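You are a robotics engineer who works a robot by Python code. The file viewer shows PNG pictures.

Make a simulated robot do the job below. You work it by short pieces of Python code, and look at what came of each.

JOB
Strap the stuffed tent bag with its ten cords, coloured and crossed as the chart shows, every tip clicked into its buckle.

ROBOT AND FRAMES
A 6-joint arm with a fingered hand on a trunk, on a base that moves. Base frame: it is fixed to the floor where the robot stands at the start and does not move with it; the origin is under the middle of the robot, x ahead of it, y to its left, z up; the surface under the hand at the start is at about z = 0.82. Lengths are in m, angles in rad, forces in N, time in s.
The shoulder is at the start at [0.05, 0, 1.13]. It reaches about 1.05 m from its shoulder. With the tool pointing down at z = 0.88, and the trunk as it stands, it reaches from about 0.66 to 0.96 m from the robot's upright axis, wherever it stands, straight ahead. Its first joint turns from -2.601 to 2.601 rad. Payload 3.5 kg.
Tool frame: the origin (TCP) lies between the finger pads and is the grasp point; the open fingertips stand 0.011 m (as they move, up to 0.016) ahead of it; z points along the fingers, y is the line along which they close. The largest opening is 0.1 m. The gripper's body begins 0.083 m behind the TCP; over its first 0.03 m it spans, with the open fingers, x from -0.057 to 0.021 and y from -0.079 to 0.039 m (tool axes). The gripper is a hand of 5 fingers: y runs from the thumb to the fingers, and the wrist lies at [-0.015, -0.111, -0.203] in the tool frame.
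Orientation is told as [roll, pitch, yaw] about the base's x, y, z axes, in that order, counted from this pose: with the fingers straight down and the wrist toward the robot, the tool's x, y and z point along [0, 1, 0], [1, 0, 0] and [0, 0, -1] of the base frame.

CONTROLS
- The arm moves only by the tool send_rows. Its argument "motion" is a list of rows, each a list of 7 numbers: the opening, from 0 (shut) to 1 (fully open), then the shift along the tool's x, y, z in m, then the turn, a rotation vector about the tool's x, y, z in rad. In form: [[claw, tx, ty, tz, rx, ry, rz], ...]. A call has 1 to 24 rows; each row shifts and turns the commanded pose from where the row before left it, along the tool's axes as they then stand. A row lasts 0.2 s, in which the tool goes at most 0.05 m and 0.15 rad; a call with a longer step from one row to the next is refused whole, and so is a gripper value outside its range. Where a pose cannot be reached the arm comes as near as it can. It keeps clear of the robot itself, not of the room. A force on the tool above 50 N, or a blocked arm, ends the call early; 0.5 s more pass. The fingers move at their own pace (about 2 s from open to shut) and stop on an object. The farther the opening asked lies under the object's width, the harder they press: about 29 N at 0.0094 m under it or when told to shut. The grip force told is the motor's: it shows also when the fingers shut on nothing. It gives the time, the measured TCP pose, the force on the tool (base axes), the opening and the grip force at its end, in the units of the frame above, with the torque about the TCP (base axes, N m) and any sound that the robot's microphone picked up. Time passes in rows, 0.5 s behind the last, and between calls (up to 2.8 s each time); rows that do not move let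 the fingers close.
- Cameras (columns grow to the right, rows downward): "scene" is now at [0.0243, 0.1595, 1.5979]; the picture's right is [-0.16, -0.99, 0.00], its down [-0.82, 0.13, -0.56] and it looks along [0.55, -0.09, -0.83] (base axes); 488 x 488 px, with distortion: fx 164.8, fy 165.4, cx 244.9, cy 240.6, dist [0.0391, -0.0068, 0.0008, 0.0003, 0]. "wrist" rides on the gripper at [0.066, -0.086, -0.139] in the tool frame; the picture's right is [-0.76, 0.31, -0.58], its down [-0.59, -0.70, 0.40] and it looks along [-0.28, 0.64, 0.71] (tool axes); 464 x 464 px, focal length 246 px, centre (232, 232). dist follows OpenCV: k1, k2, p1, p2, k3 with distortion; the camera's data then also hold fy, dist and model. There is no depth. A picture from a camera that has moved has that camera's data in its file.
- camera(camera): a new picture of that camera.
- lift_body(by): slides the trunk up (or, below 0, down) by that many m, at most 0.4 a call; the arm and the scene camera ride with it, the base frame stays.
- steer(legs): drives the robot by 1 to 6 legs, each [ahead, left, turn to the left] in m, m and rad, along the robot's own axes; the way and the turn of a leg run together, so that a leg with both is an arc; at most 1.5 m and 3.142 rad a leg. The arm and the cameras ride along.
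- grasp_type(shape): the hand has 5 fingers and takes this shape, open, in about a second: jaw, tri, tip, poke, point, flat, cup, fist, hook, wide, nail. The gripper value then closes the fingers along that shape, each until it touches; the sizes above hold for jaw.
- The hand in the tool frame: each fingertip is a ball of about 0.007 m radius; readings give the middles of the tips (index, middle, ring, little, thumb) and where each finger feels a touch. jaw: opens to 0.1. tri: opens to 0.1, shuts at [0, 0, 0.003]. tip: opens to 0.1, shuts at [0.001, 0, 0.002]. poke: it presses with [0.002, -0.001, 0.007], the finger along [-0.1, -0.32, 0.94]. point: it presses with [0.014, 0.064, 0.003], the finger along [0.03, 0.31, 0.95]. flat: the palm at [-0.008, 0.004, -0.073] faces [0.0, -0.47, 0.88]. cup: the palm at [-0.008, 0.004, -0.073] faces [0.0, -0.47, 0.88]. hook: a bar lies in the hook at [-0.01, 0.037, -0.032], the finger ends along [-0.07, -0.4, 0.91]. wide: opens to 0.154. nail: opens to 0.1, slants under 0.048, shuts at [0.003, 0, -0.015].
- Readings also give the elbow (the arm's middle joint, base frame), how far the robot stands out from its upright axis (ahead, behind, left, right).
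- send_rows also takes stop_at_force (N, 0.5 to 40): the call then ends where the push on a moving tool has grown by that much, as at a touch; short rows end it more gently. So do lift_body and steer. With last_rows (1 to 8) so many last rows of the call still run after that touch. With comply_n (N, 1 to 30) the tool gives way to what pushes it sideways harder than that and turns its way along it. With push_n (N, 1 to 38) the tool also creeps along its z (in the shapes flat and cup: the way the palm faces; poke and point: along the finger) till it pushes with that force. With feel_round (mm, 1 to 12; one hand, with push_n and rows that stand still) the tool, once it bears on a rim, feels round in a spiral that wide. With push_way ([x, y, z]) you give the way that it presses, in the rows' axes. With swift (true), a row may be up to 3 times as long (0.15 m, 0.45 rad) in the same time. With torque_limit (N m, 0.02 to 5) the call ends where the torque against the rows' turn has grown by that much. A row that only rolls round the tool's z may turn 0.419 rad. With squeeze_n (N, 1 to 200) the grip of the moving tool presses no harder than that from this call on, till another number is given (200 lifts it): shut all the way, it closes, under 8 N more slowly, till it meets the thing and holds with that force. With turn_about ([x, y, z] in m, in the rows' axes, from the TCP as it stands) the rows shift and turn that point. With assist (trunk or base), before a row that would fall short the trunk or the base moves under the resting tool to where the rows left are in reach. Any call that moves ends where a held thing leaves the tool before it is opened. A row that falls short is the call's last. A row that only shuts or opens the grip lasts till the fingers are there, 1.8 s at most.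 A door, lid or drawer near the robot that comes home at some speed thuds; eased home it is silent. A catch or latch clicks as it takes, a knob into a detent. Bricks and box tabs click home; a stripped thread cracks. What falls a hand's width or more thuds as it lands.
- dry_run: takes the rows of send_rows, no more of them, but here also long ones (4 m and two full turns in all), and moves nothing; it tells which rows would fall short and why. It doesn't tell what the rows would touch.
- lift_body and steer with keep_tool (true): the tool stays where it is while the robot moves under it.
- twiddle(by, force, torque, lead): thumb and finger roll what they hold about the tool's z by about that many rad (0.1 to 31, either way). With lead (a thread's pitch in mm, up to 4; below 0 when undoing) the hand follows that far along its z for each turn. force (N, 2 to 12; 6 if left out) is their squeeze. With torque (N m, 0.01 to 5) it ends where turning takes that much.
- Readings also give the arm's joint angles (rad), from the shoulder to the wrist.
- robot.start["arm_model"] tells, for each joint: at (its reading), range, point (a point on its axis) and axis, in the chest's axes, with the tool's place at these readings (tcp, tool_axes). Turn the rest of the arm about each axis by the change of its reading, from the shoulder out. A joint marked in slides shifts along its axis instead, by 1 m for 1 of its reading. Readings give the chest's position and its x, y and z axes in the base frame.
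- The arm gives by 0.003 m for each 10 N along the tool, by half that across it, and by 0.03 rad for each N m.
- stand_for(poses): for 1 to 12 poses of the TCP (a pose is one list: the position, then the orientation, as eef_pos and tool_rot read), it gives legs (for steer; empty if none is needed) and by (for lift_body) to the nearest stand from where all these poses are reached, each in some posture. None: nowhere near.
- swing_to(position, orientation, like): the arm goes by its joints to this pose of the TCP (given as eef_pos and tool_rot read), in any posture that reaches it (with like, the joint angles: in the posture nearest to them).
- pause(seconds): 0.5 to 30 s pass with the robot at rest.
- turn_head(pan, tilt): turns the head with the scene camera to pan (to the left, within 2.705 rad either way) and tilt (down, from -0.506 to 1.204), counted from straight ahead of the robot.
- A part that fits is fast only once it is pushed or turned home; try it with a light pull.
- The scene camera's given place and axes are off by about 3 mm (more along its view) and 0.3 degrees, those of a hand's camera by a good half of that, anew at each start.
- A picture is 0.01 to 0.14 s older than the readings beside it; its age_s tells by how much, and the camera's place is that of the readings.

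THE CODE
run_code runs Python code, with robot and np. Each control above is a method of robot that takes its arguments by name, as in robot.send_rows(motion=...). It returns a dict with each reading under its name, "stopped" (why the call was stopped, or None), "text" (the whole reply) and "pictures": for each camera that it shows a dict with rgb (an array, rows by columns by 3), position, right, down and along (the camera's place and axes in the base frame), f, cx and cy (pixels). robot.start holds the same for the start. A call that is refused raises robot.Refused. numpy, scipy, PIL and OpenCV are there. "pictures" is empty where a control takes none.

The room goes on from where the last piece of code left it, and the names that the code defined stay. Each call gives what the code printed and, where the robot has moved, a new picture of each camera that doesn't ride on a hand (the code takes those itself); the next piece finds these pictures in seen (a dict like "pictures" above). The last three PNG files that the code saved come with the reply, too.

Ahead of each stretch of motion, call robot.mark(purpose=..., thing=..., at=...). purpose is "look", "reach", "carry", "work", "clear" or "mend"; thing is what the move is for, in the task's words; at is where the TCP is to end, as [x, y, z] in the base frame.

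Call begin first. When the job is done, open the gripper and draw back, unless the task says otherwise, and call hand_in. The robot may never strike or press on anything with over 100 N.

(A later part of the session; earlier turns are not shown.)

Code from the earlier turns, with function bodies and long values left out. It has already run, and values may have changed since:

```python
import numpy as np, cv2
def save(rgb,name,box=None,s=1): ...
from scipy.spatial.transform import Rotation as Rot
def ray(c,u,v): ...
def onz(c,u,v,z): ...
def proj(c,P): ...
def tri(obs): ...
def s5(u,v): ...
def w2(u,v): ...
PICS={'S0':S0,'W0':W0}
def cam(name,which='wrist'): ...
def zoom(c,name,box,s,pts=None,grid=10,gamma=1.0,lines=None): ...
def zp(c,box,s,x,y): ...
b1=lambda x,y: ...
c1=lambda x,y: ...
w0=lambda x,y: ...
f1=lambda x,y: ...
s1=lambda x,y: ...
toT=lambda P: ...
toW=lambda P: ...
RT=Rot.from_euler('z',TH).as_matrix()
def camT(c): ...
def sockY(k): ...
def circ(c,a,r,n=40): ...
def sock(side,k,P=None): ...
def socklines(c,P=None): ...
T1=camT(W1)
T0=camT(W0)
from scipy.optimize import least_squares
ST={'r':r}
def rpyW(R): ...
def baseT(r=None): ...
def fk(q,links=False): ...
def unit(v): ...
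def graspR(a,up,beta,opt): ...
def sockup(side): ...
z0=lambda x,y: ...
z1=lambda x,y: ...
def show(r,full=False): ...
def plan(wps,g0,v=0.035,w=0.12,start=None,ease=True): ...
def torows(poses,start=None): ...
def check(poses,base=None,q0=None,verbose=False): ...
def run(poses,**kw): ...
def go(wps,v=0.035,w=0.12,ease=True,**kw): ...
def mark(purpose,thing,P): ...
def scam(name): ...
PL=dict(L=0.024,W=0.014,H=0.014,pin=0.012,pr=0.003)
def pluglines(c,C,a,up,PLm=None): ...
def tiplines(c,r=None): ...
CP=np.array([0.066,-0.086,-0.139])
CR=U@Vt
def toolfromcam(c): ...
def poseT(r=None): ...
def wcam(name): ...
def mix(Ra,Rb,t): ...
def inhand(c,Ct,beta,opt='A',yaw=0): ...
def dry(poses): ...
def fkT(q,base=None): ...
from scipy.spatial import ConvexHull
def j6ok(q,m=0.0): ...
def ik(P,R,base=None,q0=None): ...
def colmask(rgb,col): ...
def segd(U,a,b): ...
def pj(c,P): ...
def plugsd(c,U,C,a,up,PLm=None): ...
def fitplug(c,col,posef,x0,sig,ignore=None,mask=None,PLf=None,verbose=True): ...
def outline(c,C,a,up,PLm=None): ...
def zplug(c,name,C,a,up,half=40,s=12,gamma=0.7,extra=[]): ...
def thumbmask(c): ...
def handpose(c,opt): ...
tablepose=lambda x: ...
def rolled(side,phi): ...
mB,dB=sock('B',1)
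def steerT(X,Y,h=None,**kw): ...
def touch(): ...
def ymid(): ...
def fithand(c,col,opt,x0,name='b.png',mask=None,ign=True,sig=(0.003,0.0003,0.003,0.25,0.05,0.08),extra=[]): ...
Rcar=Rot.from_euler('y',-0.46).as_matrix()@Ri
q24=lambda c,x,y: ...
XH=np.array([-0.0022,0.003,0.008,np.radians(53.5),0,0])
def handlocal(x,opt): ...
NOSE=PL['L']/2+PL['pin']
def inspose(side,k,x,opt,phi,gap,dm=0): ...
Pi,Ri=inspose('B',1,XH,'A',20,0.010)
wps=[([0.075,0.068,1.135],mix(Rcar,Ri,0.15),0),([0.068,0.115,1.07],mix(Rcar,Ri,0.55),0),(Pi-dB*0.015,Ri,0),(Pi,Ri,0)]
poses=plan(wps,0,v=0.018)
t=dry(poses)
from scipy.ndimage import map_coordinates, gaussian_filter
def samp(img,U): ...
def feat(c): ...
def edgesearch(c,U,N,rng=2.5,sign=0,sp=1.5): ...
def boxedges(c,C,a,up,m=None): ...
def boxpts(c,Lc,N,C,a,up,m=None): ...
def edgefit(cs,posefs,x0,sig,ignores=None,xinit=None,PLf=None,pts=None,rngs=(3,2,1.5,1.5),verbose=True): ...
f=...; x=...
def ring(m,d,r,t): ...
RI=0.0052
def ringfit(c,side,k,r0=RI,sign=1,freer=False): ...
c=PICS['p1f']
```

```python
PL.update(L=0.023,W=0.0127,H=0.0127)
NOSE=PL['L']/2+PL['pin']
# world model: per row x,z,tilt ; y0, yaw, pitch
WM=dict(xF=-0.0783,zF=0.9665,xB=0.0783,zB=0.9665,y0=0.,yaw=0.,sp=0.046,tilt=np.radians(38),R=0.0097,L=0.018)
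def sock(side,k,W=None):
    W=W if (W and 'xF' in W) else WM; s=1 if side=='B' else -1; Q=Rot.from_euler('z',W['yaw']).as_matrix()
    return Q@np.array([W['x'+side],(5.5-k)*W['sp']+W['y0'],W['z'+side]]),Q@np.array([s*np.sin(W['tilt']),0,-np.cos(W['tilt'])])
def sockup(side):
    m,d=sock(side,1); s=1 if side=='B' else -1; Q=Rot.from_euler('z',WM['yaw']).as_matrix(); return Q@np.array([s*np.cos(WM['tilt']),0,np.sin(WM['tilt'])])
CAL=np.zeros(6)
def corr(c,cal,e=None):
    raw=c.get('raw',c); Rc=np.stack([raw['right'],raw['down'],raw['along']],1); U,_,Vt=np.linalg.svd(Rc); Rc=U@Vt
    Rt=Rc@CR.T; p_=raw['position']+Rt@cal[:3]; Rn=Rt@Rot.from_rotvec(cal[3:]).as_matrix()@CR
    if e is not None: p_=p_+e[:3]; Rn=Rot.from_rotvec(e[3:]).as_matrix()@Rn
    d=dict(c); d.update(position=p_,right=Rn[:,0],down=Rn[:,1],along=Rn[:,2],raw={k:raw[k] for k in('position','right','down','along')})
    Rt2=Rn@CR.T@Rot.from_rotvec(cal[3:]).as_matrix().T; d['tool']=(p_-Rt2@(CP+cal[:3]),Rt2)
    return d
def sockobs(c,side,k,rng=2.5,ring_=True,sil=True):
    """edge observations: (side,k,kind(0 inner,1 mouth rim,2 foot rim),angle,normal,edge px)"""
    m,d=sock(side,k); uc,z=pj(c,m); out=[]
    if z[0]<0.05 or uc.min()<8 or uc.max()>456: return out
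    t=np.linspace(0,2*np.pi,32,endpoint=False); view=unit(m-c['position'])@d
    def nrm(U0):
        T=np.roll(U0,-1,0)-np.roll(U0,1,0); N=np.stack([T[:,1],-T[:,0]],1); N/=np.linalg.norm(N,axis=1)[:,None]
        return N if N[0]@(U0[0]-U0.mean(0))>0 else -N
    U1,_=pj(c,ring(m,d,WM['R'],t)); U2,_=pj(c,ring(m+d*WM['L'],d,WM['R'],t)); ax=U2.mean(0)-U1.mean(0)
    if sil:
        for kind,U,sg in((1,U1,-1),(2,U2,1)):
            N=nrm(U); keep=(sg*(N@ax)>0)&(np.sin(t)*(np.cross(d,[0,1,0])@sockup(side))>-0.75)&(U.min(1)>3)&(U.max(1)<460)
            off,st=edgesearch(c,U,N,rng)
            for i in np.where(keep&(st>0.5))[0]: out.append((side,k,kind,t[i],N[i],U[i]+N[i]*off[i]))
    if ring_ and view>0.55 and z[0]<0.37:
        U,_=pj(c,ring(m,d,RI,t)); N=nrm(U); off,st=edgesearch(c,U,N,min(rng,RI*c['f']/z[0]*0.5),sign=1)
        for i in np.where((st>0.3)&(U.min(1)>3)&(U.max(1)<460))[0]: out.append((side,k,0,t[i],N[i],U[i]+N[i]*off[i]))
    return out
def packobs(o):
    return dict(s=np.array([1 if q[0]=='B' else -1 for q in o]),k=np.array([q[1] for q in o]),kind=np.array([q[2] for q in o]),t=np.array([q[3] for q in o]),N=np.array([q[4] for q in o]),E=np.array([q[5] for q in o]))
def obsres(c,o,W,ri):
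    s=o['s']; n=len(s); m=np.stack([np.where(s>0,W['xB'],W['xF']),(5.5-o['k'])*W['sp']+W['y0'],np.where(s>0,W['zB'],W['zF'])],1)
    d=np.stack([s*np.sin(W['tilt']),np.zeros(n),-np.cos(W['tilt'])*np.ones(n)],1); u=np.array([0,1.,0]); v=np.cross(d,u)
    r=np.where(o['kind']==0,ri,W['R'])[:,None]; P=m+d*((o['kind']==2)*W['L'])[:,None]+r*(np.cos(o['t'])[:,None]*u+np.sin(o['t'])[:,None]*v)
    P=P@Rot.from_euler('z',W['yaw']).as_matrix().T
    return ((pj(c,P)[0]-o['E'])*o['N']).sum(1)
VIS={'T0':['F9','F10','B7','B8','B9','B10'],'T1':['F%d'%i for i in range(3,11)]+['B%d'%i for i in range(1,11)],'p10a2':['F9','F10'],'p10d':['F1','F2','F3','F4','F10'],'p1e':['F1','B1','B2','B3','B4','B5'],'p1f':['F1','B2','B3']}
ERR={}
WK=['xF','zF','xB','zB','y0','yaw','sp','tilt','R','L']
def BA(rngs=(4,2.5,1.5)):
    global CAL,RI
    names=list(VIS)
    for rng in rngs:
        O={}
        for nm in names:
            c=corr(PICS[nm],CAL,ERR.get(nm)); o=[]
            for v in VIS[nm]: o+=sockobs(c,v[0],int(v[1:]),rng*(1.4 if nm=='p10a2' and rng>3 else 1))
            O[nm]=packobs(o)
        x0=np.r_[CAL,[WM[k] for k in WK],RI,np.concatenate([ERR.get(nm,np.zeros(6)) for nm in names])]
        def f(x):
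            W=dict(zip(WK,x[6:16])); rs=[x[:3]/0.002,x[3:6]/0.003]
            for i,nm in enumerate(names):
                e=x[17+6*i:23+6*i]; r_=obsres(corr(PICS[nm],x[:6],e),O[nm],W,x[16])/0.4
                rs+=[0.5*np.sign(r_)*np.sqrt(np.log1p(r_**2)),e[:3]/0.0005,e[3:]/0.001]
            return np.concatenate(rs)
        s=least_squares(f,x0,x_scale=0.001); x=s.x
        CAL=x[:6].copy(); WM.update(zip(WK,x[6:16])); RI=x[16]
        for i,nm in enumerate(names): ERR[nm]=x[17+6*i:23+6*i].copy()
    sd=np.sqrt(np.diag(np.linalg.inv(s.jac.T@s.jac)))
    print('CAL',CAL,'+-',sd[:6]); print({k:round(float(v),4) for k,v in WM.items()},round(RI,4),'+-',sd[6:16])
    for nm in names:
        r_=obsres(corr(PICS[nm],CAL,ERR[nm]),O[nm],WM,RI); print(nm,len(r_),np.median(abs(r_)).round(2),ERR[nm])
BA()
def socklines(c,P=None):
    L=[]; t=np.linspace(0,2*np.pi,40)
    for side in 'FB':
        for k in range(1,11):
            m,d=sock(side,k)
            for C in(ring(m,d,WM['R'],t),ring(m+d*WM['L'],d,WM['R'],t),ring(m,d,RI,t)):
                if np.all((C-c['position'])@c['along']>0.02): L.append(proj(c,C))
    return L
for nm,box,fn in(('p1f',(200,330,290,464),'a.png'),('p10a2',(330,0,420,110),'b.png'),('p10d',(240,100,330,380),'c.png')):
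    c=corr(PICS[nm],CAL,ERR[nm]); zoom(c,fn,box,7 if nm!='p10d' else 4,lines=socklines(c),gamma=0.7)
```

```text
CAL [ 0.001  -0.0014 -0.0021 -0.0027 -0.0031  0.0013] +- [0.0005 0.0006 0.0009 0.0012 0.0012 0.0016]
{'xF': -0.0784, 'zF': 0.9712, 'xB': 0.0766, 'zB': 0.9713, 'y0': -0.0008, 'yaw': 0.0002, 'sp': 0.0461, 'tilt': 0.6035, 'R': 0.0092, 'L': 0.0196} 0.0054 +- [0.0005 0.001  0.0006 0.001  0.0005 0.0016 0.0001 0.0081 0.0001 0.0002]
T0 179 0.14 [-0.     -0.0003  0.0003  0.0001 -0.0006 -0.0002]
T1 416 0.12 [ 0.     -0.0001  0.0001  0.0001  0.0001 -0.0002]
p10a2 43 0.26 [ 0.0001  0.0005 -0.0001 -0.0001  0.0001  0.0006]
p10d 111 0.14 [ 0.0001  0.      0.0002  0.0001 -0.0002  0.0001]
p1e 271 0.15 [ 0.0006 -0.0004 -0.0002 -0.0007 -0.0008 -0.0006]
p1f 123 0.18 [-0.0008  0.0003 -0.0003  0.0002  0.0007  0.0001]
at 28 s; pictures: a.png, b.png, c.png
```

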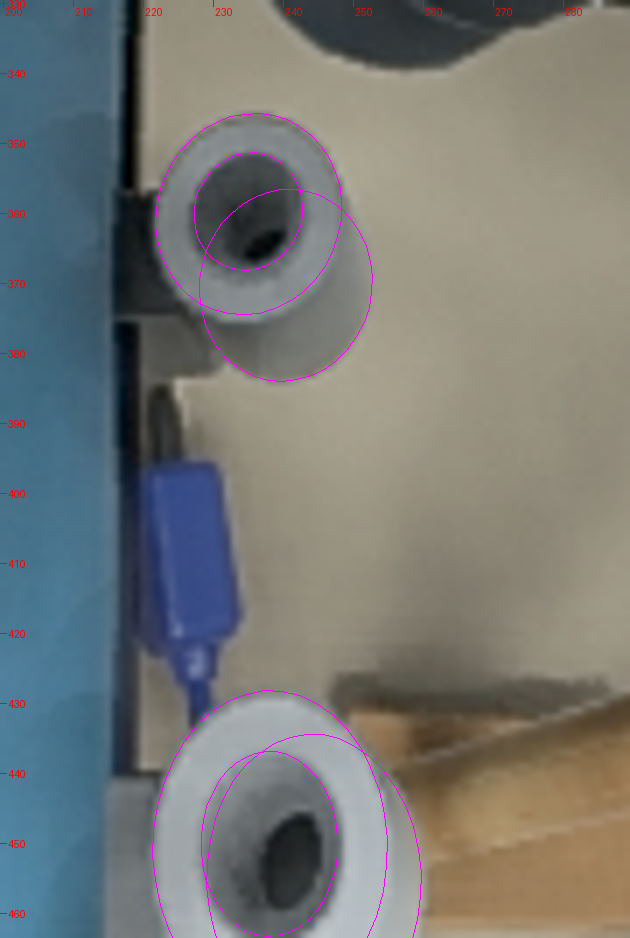

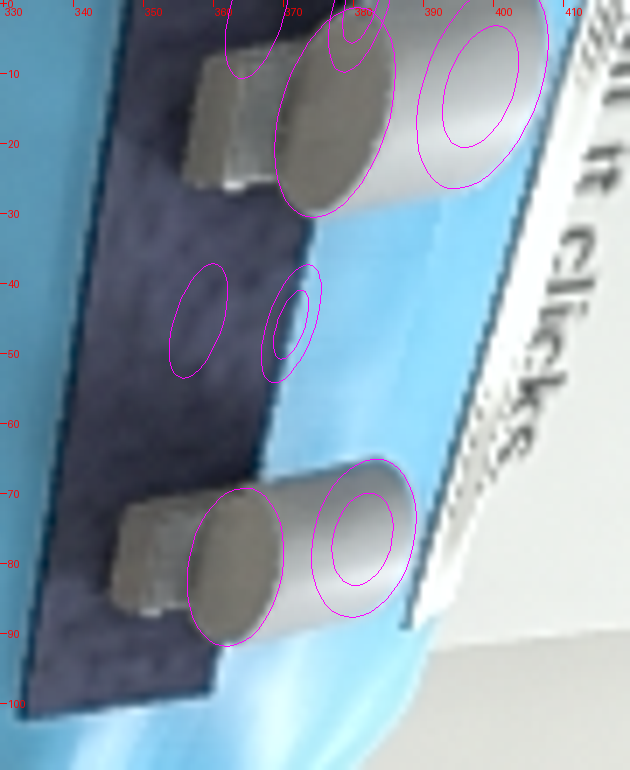

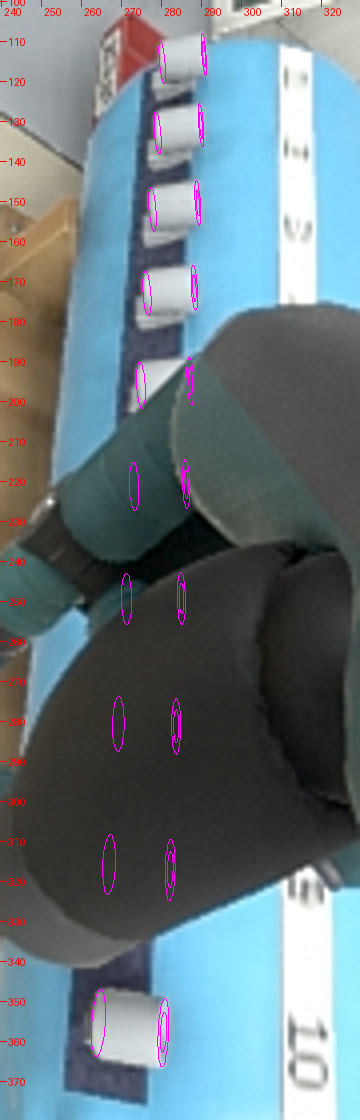

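```python
def wcam(name):
    c=camT(robot.camera(camera='wrist')['pictures']['wrist']); c['r']=ST['r']; c=corr(c,CAL); PICS[name]=c
    ST['cam']=(ST['r'],c['tool']); Pr,Rr=poseT(ST['r'])
    print(name,'camTCP',c['tool'][0],'minus reading',c['tool'][0]-Pr,Rot.from_matrix(c['tool'][1]@Rr.T).as_rotvec())
    return c
def locate(name,vis,rngs=(3,2,1.5)):
    c0=PICS[name]; e=np.zeros(6)
    for rng in rngs:
        c=corr(c0,CAL,e); o=[]
        for v in vis: o+=sockobs(c,v[0],int(v[1:]),rng)
        if len(o)<8: print('no sockets'); break
        o=packobs(o)
        def f(e):
            r_=obsres(corr(c0,CAL,e),o,WM,RI)/0.4; return np.r_[0.5*np.sign(r_)*np.sqrt(np.log1p(r_**2)),e[:3]/0.0006,e[3:]/0.0012]
        e=least_squares(f,e,x_scale=0.001).x
        res=obsres(corr(c0,CAL,e),o,WM,RI)
    else: print('locate',e,'n',len(res),'med',np.median(abs(res)).round(2)); VIS[name]=vis; ERR[name]=e
    c=corr(c0,CAL,e); PICS[name]=c
    if c['r'] is ST['r']: ST['cam']=(ST['r'],c['tool'])
    return c
def fithand(c,opt,x0,name='b.png',ign='thumb',sig=(0.003,0.0003,0.003,0.25,0.04,0.06),extra=[],rngs=(3,2,1.5,1.5)):
    f=handpose(c,opt); x0=np.array(x0,float); xi=x0.copy(); x0[1]=ymid(); x0[4:]=0
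    x=edgefit(c,f,x0,sig,thumbmask(c) if isinstance(ign,str) else ign,xinit=xi,rngs=rngs); C,a,up=handlocal(x,opt); print('angles',np.degrees(x[3:]),'nose(tool)',C+a*NOSE)
    if name:
        uv,_=pj(c,f(x)[0]);u,v=np.round(uv[0]).astype(int)
        zoom(c,name,(u-36,v-36,u+36,v+36),13,pts=ST['E'][0],lines=outline(c,*f(x))+extra,gamma=0.7)
    return x
def relsock(c,x,opt,side,k):
    C,a,up=handpose(c,opt)(x); m,d=sock(side,k); n=sockup(side); l=np.cross(n,d); e=C+a*NOSE-m
    print('nose: depth %.4f radial %.4f lateral(Y) %.4f; axis err radial %.1f lateral %.1f deg'%(e@d,e@n,e[1],np.degrees(a@n),np.degrees(a[1])))
    return e@d
c=locate('p1f',['F1','B2','B3'])
XH=fithand(c,'A',[-0.0007,0.0025,0.007,0.9,0,0]); relsock(c,XH,'A','B',1)
mB,dB=sock('B',1)
P1,R1=inspose('B',1,XH,'A',20,0.004); print(P1-poseT()[0],np.degrees(Rot.from_matrix(R1@poseT()[1].T).as_rotvec()))
poses=plan([(P1,R1,0)],0,v=0.003,w=0.03,ease=False)+[(P1+dB*0.002*i,R1,0) for i in range(1,11)]
mark('work','orange cord tip into back buckle 1',P1+dB*0.016)
show(run(poses,stop_at_force=8))
c=wcam('p1g'); c=locate('p1g',['F1','B2','B3'])
x=fithand(c,'A',XH,extra=socklines(c)); relsock(c,x,'A','B',1)
```

```text
locate [-0.0008  0.0003 -0.0003  0.0003  0.0007  0.    ] n 123 med 0.19
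efit [-0.0007  0.0025  0.0064  0.9191  0.0059 -0.0102] +- [0.0003 0.0003 0.0005 0.0215 0.0252 0.0333] cost 1.4 n 34
angles [52.6615  0.3385 -0.5846] nose(tool) [-0.0194  0.0026  0.0207]
nose: depth -0.0055 radial -0.0010 lateral(Y) -0.0002; axis err radial 2.6 lateral 0.7 deg
[0.0027 0.0005 0.    ] [-0.2165  2.6514 -0.8997]
time_s: 30.4
eef_pos: [0.8486, 0.5219, 0.9912]
tool_rot: [0.342, -0.202, 1.582]
ft_force: [-2.4, 1.8, 3.8]
wrist_torque: [0.08, 0.03, 0.05]
gripper_width: 0.0135
finger_force: 28.9
shape: tip
fingertips: [[0.0006, 0.0117, 0.0026], [-0.0083, -0.0157, -0.0487], [-0.0231, -0.0193, -0.0563], [-0.0318, -0.017, -0.0629], [0.001, -0.01, 0.003]]
touch: [[0.0011, 0.009, 0.0028], -, -, -, [0.0017, -0.0049, 0.0036]]
joint angles: [-0.161, 1.494, 0.0, 0.291, 0.911, -1.419, -1.119]
elbow: [0.8476, 0.3296, 1.1581]
joints allow a turn about the tool's z of: [2.618, -0.175]
trunk travel left (down, up): [-0.705, 0.005]
robot x, y, heading: [0.2108, -0.0024, 0.326]
stands out: [0.862, 0.339, 0.313, 0.31]
chest position: [0.2074, -0.0018, 1.2098]
chest axes: [[0.9459, 0.3245, 0.0006], [-0.3245, 0.9459, -0.0012], [-0.001, 0.0009, 1.0]]
head pan, tilt: [-0.159, 0.976]
stopped in row 12: the force on the tool changed by as much as was asked; the commanded pose now lies on the row's line, as far along as the tool got
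t 30.4 P [0.0671 0.2013 0.9912] z [-0.2635  0.2807 -0.9229] y [0.2931 0.9348 0.2006] F(T) [-1.7242  2.455   3.8   ] w 0.0135 gf 28.9 q [-0.161, 1.494, 0.0, 0.291, 0.911, -1.419, -1.119]
time_s: 30.4
eef_pos: [0.8486, 0.5219, 0.9912]
tool_rot: [0.342, -0.202, 1.582]
ft_force: [-2.4, 1.8, 3.8]
wrist_torque: [0.08, 0.03, 0.05]
gripper_width: 0.0135
finger_force: 28.9
shape: tip
fingertips: [[0.0006, 0.0117, 0.0026], [-0.0083, -0.0157, -0.0487], [-0.0231, -0.0193, -0.0563], [-0.0318, -0.017, -0.0629], [0.001, -0.01, 0.003]]
touch: [[0.0011, 0.009, 0.0028], -, -, -, [0.0017, -0.0049, 0.0036]]
joint angles: [-0.161, 1.494, 0.0, 0.291, 0.911, -1.419, -1.119]
elbow: [0.8476, 0.3296, 1.1581]
joints allow a turn about the tool's z of: [2.618, -0.175]
trunk travel left (down, up): [-0.705, 0.005]
robot x, y, heading: [0.2108, -0.0024, 0.326]
stands out: [0.862, 0.339, 0.313, 0.31]
chest position: [0.2074, -0.0018, 1.2098]
chest axes: [[0.9459, 0.3245, 0.0006], [-0.3245, 0.9459, -0.0012], [-0.001, 0.0009, 1.0]]
head pan, tilt: [-0.159, 0.976]
stopped in row 12: the force on the tool changed by as much as was asked; the commanded pose now lies on the row's line, as far along as the tool got
t 30.4 P [0.0671 0.2013 0.9912] z [-0.2635  0.2807 -0.9229] y [0.2931 0.9348 0.2006] F(T) [-1.7242  2.455   3.8   ] w 0.0135 gf 28.9 q [-0.161, 1.494, 0.0, 0.291, 0.911, -1.419, -1.119]
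p1g camTCP [0.0695 0.2019 0.9894] minus reading [ 0.0024  0.0006 -0.0018] [-0.0006  0.0002  0.0029]
locate [-0.0006  0.0011  0.      0.0008  0.0003  0.    ] n 95 med 0.25
efit [-0.0005  0.002   0.0067  0.8829  0.0045  0.0301] +- [0.0004 0.0003 0.0005 0.0313 0.0362 0.0325] cost 2.4 n 33
angles [50.5863  0.2578  1.7226] nose(tool) [-0.0187  0.0021  0.0216]
nose: depth 0.0087 radial -0.0006 lateral(Y) 0.0005; axis err radial -1.6 lateral 0.9 deg
at 30 s; pictures: scene, b.png
```

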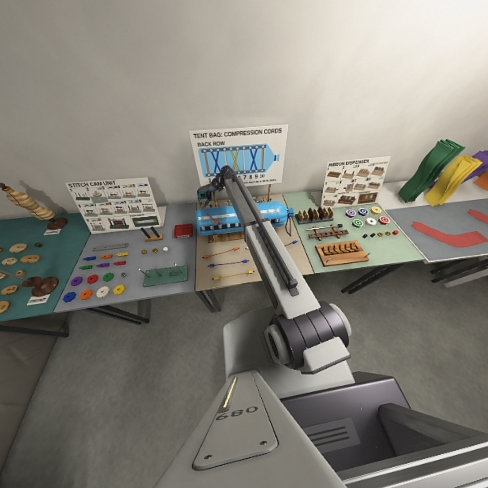

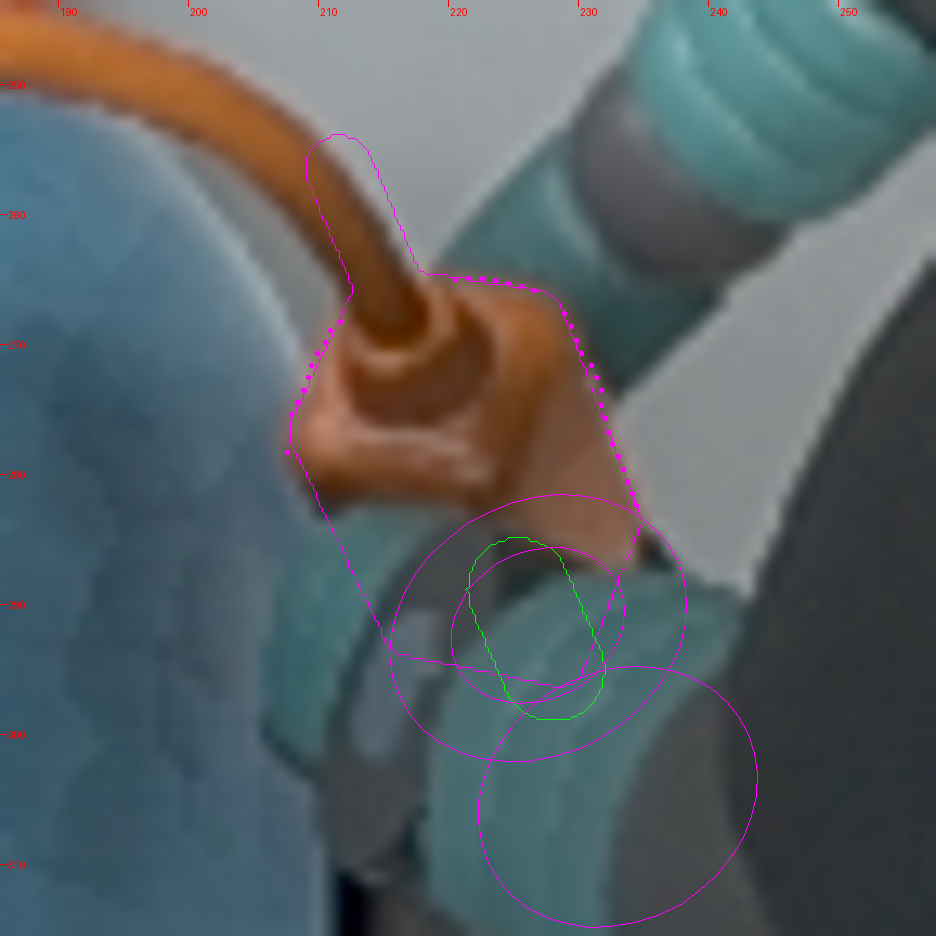

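```python
def show(r,full=False):
    ST['r']=r
    P,R=poseT(r)
    if full: print(r['text'])
    else:
        skip=('time_s','eef_pos','tool_rot','ft_force','wrist_torque','gripper_width','finger_force','shape','fingertips','joint angles','elbow','trunk travel','robot x','stands out','chest','head pan','joints allow')
        for l in r['text'].split('\n'):
            if not l.startswith(skip): print('  >>',l)
    print('t',r['time_s'],'P',P,'z',R[:,2].round(2),'y',R[:,1].round(2),'F(T)',(np.asarray(r['ft_force'])@RT).round(1),'w',r['gripper_width'],'gf',r['finger_force'],'q',np.round(r['joint angles'],2).tolist())
    return r
P0,Rc=poseT()
poses=[(P0+dB*0.001*i+[0,0.0004,0],Rc,0) for i in range(1,10)]
r=run(poses,stop_at_force=14); print([k for k in r if k not in robot.start])
c=wcam('p1h'); c=locate('p1h',['F1','B2','B3'])
x=fithand(c,'A',XH,extra=socklines(c)); relsock(c,x,'A','B',1)
```

```text
>> touch: [[0.0006, 0.0083, 0.0034], -, -, -, [0.0009, -0.0054, 0.003]]
  >> heard: snap
t 32.4 P [0.0717 0.2018 0.9869] z [-0.27  0.28 -0.92] y [0.29 0.94 0.2 ] F(T) [-7.   5.3 10.5] w 0.0135 gf 29.1 q [-0.16, 1.48, 0.0, 0.3, 0.92, -1.42, -1.13]
['touch', "joints allow a turn about the tool's z of", 'heard']
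p1h camTCP [0.0711 0.2019 0.9852] minus reading [-0.0006  0.0001 -0.0017] [ 0.0025  0.0015 -0.0017]
locate [ 0.0005  0.001   0.0002  0.0007 -0.0003 -0.0002] n 99 med 0.26
efit [ 0.0003  0.0014  0.0052  0.913  -0.0165  0.0302] +- [0.0003 0.0003 0.0005 0.0218 0.0259 0.0327] cost 3.2 n 36
angles [52.3104 -0.9426  1.7281] nose(tool) [-0.0183  0.0011  0.0196]
nose: depth 0.0120 radial 0.0002 lateral(Y) -0.0010; axis err radial -0.6 lateral -0.6 deg
at 32 s; pictures: scene, b.png
```

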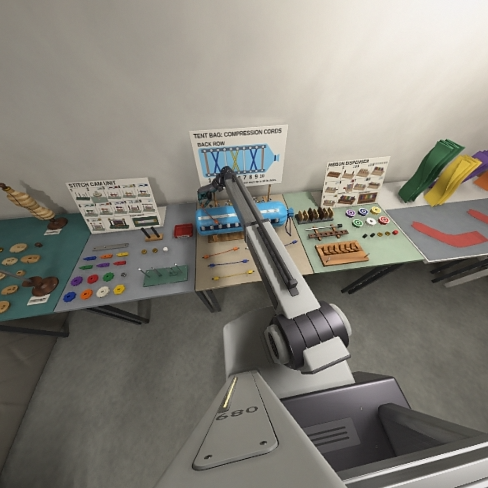

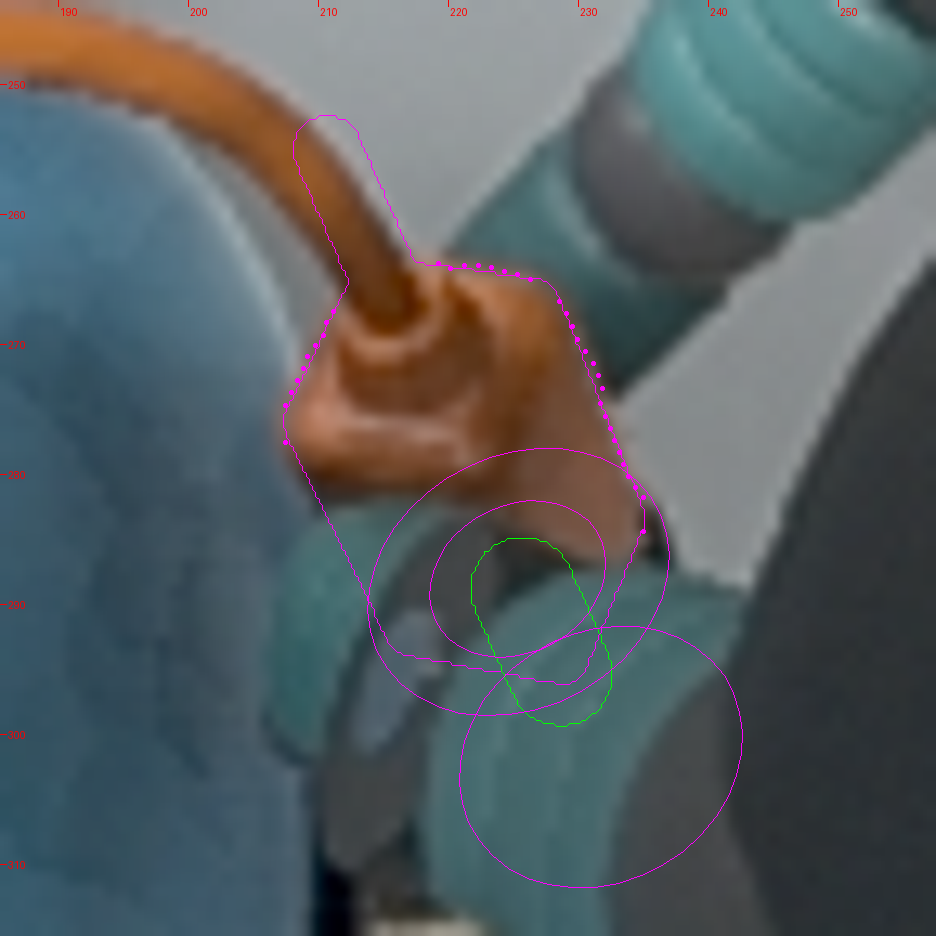

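```python
P0,Rc=poseT()
mark('work','orange cord tip in back buckle 1',P0-dB*0.002)
r=run([(P0-dB*0.0017*i+[0,0.0002*i,0],Rc,0) for i in range(1,4)])
c=wcam('p1i'); c=locate('p1i',['F1','B2','B3'])
x=fithand(c,'A',x,name=None); relsock(c,x,'A','B',1)
s=scam('s1i')
zoom(s,'a.png',(185,185,255,245),14,lines=socklines(s))
zoom(c,'b.png',(0,180,280,464),4,lines=socklines(c))
```

```text
>> touch: [[0.0006, 0.0088, 0.0031], -, -, -, [0.0002, -0.0052, 0.0034]]
t 33.3 P [0.0709 0.2011 0.9863] z [-0.26  0.28 -0.92] y [0.29 0.94 0.2 ] F(T) [-3.2  3.7  2. ] w 0.0135 gf 28.9 q [-0.16, 1.49, 0.0, 0.29, 0.91, -1.42, -1.12]
p1i camTCP [0.07   0.2031 0.9866] minus reading [-0.0009  0.002   0.0003] [ 0.0019  0.0014 -0.0006]
locate [ 0.0006 -0.0001 -0.0003 -0.     -0.0003 -0.0005] n 98 med 0.29
efit [-0.0005  0.0018  0.006   0.8927  0.0049  0.0312] +- [0.0004 0.0003 0.0005 0.0307 0.0354 0.0323] cost 1.9 n 35
angles [51.1455  0.2808  1.7868] nose(tool) [-0.0188  0.0019  0.0207]
nose: depth 0.0119 radial -0.0003 lateral(Y) -0.0001; axis err radial -1.1 lateral 0.6 deg
at 33 s; pictures: scene, a.png, b.png
```

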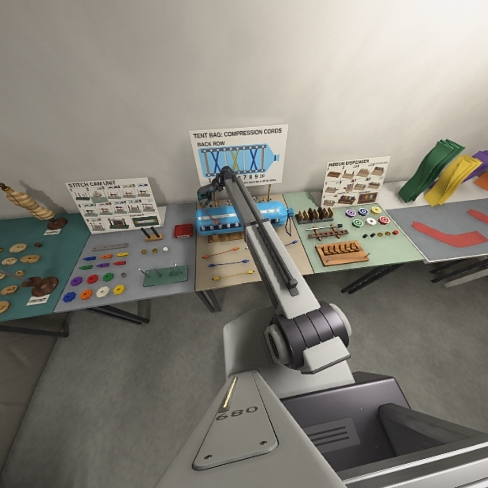

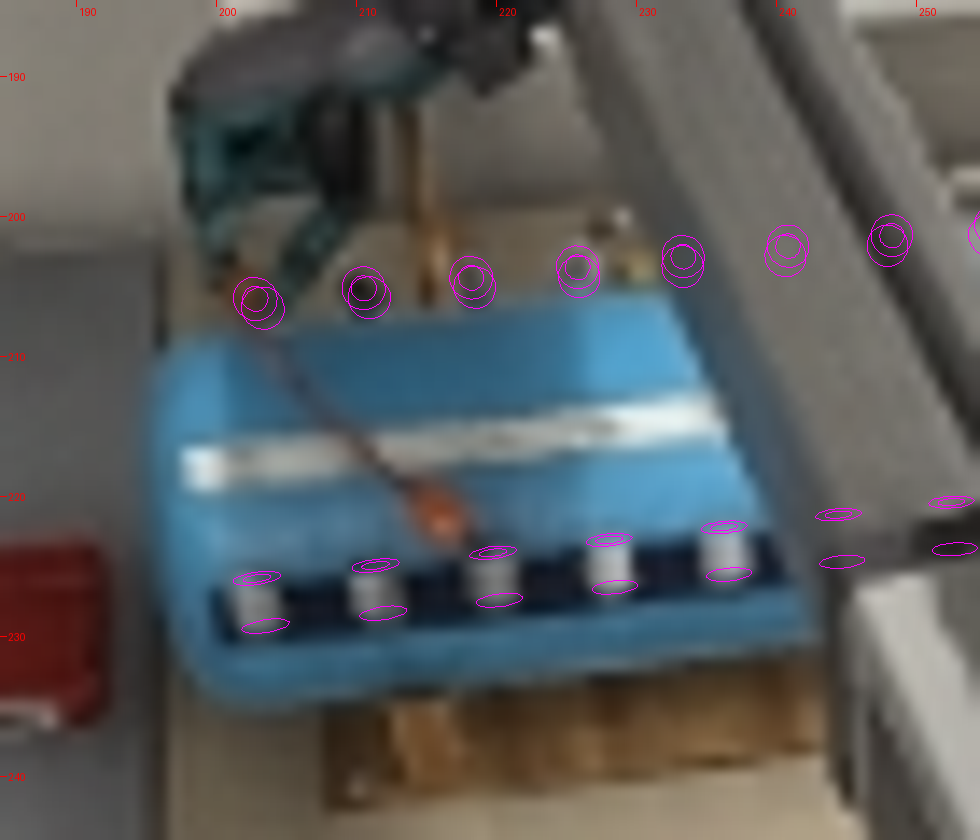

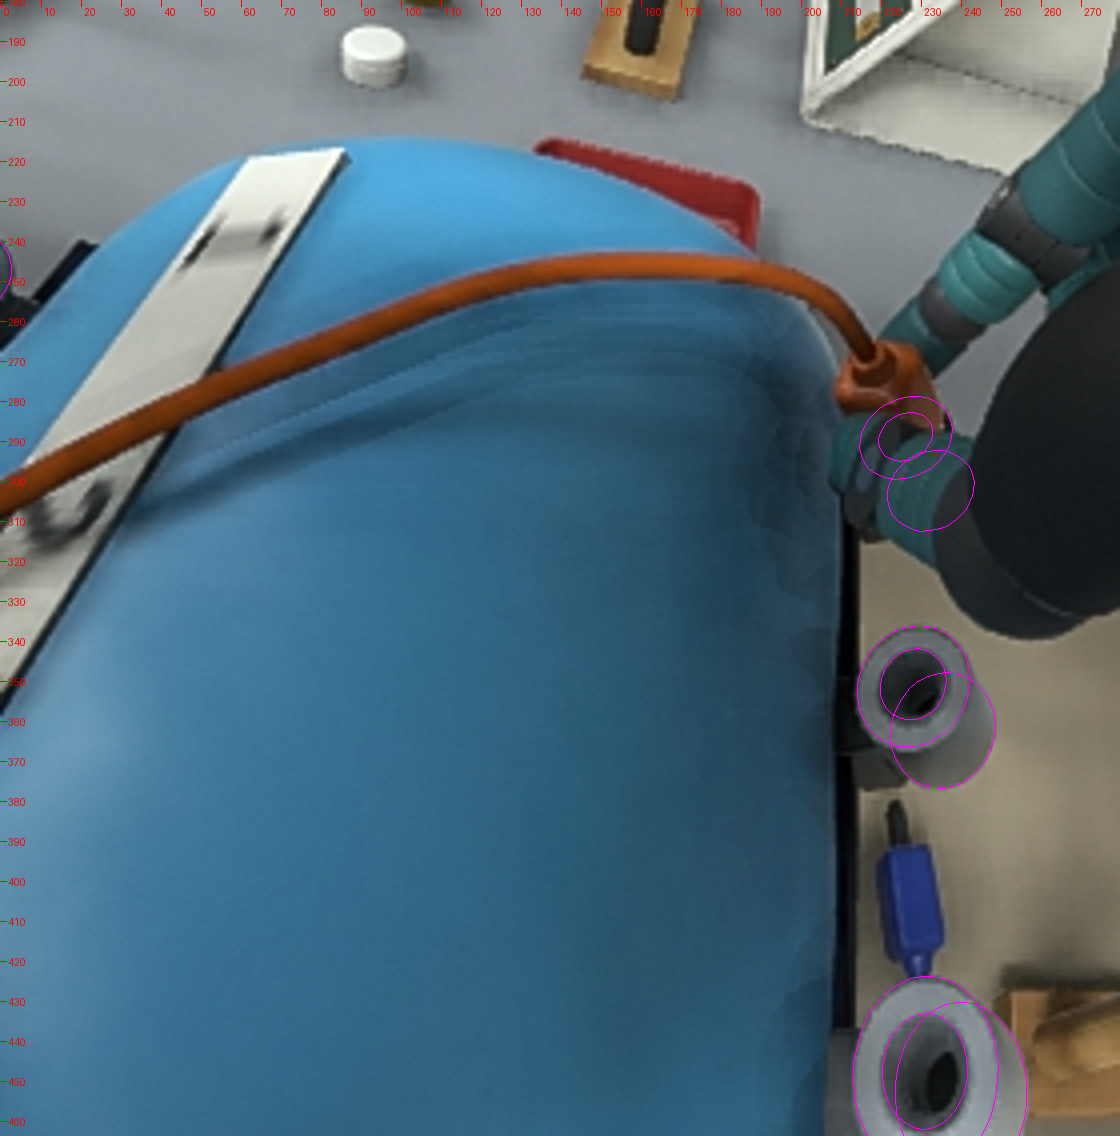

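```python
rows=[]
for nm,pts in(('T1',[b1(300,312)[1:],b1(900,757)[1:],c1(5,212)[1:],c1(800,715)[1:]]),('T0',[w0(5,255)[1:],w0(5,833)[1:]]),('p1i',[(207.3,400),(206.3,455)]),('p10a2',[(261,40),(260.5,80)]),('p10d',[(335.5,160),(253,200)])):
    cc=corr(PICS[nm],CAL,ERR.get(nm))
    for u,v in pts:
        o,d=ray(cc,u,v); n=unit([d[2],-d[0]]); 
        if n@(o[[0,2]]-[0,0.915])<0: n=-n
        rows.append((n,n@o[[0,2]]))
A=np.array([[n[0],n[1],1] for n,_ in rows]); bb=np.array([x_ for _,x_ in rows]); s_=least_squares(lambda y:A@y-bb,[0,0.915,0.082],loss='cauchy',f_scale=0.001); print(s_.x,s_.fun.round(4))
BAG=dict(x=-0.0009,z=s_.x[1],R=s_.x[2])
def onbag(c,u,v,h=0.0064):
    o,d=ray(c,u,v); oo=o[[0,2]]-[BAG['x'],BAG['z']]; dd=d[[0,2]]; A_=dd@dd;B_=oo@dd;C_=oo@oo-(BAG['R']+h)**2
    return o+d*(-B_-np.sqrt(B_*B_-A_*C_))/A_
def bagn(P): return unit([P[0]-BAG['x'],0,P[2]-BAG['z']])
s=PICS['s1i']
Cf=onbag(s,215.6,221.3); Pn=onbag(s,218.2,223.2); Pr=onbag(s,213.0,218.8); print(Cf,Pn,Pr)
af=unit(Pn-Pr); nf=bagn(Cf); print(af,nf,np.degrees(np.arcsin(-nf[0])))
mF,dF=sock('F',1)
for opt in 'B':
  for beta in(60,70,80,90):
    Rg=graspR(af,nf,beta,opt); q,ok=ik(Cf,Rg); qq,ok2=ik(Cf-Rg[:,2]*0.05,Rg)
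    Ri=graspR(dF,sockup('F'),beta,opt); q3,ok3=ik(mF-dF*0.012,Ri,q0=q); q4,ok4=ik(mF-dF*0.035,Ri,q0=q)
    print(opt,beta,q.round(2),ok,ok2,q3.round(2),ok3,ok4)
```

```text
[-0.0029  0.9174  0.0793] [ 0.0017 -0.0061  0.0001  0.0022 -0.0008 -0.0002  0.0001 -0.0001  0.002  -0.0002  0.0002 -0.0015]
[-0.0615  0.1355  0.978 ] [-0.0694  0.1227  0.9689] [-0.0499  0.1478  0.9877]
[-0.528  -0.6801 -0.5086] [-0.7066  0.      0.7076] 44.96060186996902
B 60 [-0.37  1.57  0.    0.15  0.16 -1.53 -1.83] True True [-0.36  1.5   0.    0.06  0.57 -0.94 -1.56] True True
B 70 [-0.35  1.57  0.    0.12  0.2  -1.39 -1.95] True True [-0.38  1.47  0.    0.04  0.58 -0.76 -1.67] True True
B 80 [-0.33  1.55  0.    0.08  0.27 -1.26 -2.1 ] True True [-0.4   1.42  0.    0.01  0.64 -0.58 -1.82] True True
B 90 [-0.3   1.52  0.    0.06  0.37 -1.13 -2.28] True True [-0.42  1.36  0.   -0.01  0.8  -0.39 -2.08] False True
at 33 s; pictures: none, as the robot has not moved
```

```python
BAG=dict(x=-0.001,z=0.9172,R=0.0795)
Rg=graspR(af,nf,68,'B')
P0,Rc=poseT()
Ppre=Cf+nf*0.003-Rg[:,2]*0.04
wps=[(P0-Rc[:,2]*0.03+[0,0,0.005],Rc,0.3),([0.0,0.16,1.05],mix(Rc,Rg,0.55),0.34),(Ppre,Rg,0.34)]
poses=[(P0,Rc,0.28)]+plan(wps,0.28,v=0.025,w=0.12); check(poses); t=dry(poses); print(t)
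if t.startswith('every'):
    mark('reach','orange cord, free tip',Ppre)
    run(poses)
    c=wcam('q1a')
    zoom(c,'a.png',(0,0,464,464),2.4,grid=20,lines=socklines(c))
    zplug(c,'b.png',Cf,af,nf,half=50,s=10,extra=socklines(c))
```

```text
rows 15 bad [4, 5, 6, 7, 8] slide 0.109 0.296 J6 -1.58 -1.41 J5 0.19 0.91 J7 -1.89 -1.1
would fall short: row 6, 7, 8, 9, 10, 11, 12, 13, 14, 15 (row 6: the arm would meet the robot's body; short by 0.014 m and 0.105 rad; another posture of the arm reaches the last pose; with assist the robot looks for a place from which the rows are in reach)
fingertips at the last pose, as now bent (base frame): [[0.718, 0.427, 1.005], [0.715, 0.426, 1.065], [0.721, 0.437, 1.076], [0.721, 0.447, 1.082], [0.733, 0.416, 1.016]]
at 33 s; pictures: scene
```

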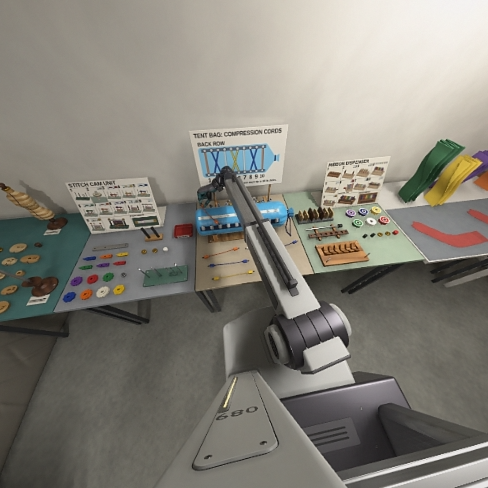

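```python
def j6lim(q): return min(2.0,1.5+1.3*(q[6]+1.27)**2)
def relax(poses,base=None,q0=None,m=0.05,keep=1):
    poses=list(poses)
    for it in range(4):
        q=q0;need=[];ax=[]
        for P,R,g in poses:
            q,ok=ik(P,R,base,q); need.append(max(0,abs(q[5])-j6lim(q)+m))
            q2=q.copy(); q2[5]-=np.sign(q[5])*0.01; ax.append(Rot.from_matrix(fkT(q2,base)[1]@fkT(q,base)[1].T).as_rotvec()/0.01)
        need=np.array(need); need[:keep]=0; need[-1]=0
        if need.max()<0.005: break
        n=len(need); i=np.arange(n); env=np.max([need[k]*np.exp(-(i-k)**2/(2*2.5**2)) for k in i],0)
        env*=np.clip((i-keep+1)/2,0,1)*np.clip((n-1-i)/3,0,1)
        poses=[(P,Rot.from_rotvec(a*e).as_matrix()@R,g) for (P,R,g),a,e in zip(poses,ax,env)]
    return poses
def fixsteps(poses,start=None):
    P,R=start or poseT(); out=[]; g=poses[0][2]
    for P1,R1,g1 in poses:
        n=int(max(np.ceil(np.linalg.norm(P1-P)/0.0495),np.ceil(Rot.from_matrix(R.T@R1).magnitude()/0.149),1))
        for k in range(1,n+1): out.append((P+(P1-P)*k/n,mix(R,R1,k/n) if n>1 else R1,g+(g1-g)*k/n))
        P,R,g=P1,R1,g1
    return out
def drycheck(poses):
    check(poses)
    n=len(poses); sub=poses if n<=24 else [poses[i] for i in np.round(np.linspace(0,n-1,24)).astype(int)]
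    t=dry(sub).split('\n')[0]; print(t[:300]); return t.startswith('every')
poses=fixsteps(relax([(P0,Rc,0.28)]+plan(wps,0.28,v=0.025,w=0.11),keep=2))
if drycheck(poses):
    mark('reach','orange cord, free tip',Ppre)
    run(poses)
    c=wcam('q1a')
    zoom(c,'a.png',(0,0,464,464),2.4,grid=20,lines=socklines(c))
    zplug(c,'b.png',Cf,af,nf,half=50,s=10,extra=socklines(c))
```

```text
rows 16 bad [] slide 0.109 0.294 J6 -1.53 -1.41 J5 0.19 0.91 J7 -1.89 -1.1
every row is in reach
t 38.6 P [-0.0815  0.1448  1.0155] z [ 0.45 -0.27 -0.85] y [-0.49  0.73 -0.49] F(T) [-0.3 -0.4  0.1] w 0.0294 gf 0.1 q [-0.38, 1.63, 0.0, 0.11, 0.18, -1.48, -1.9]
q1a camTCP [-0.0827  0.144   1.0147] minus reading [-0.0013 -0.0008 -0.0008] [-0.0004  0.0014 -0.0005]
at 39 s; pictures: scene, a.png, b.png
```

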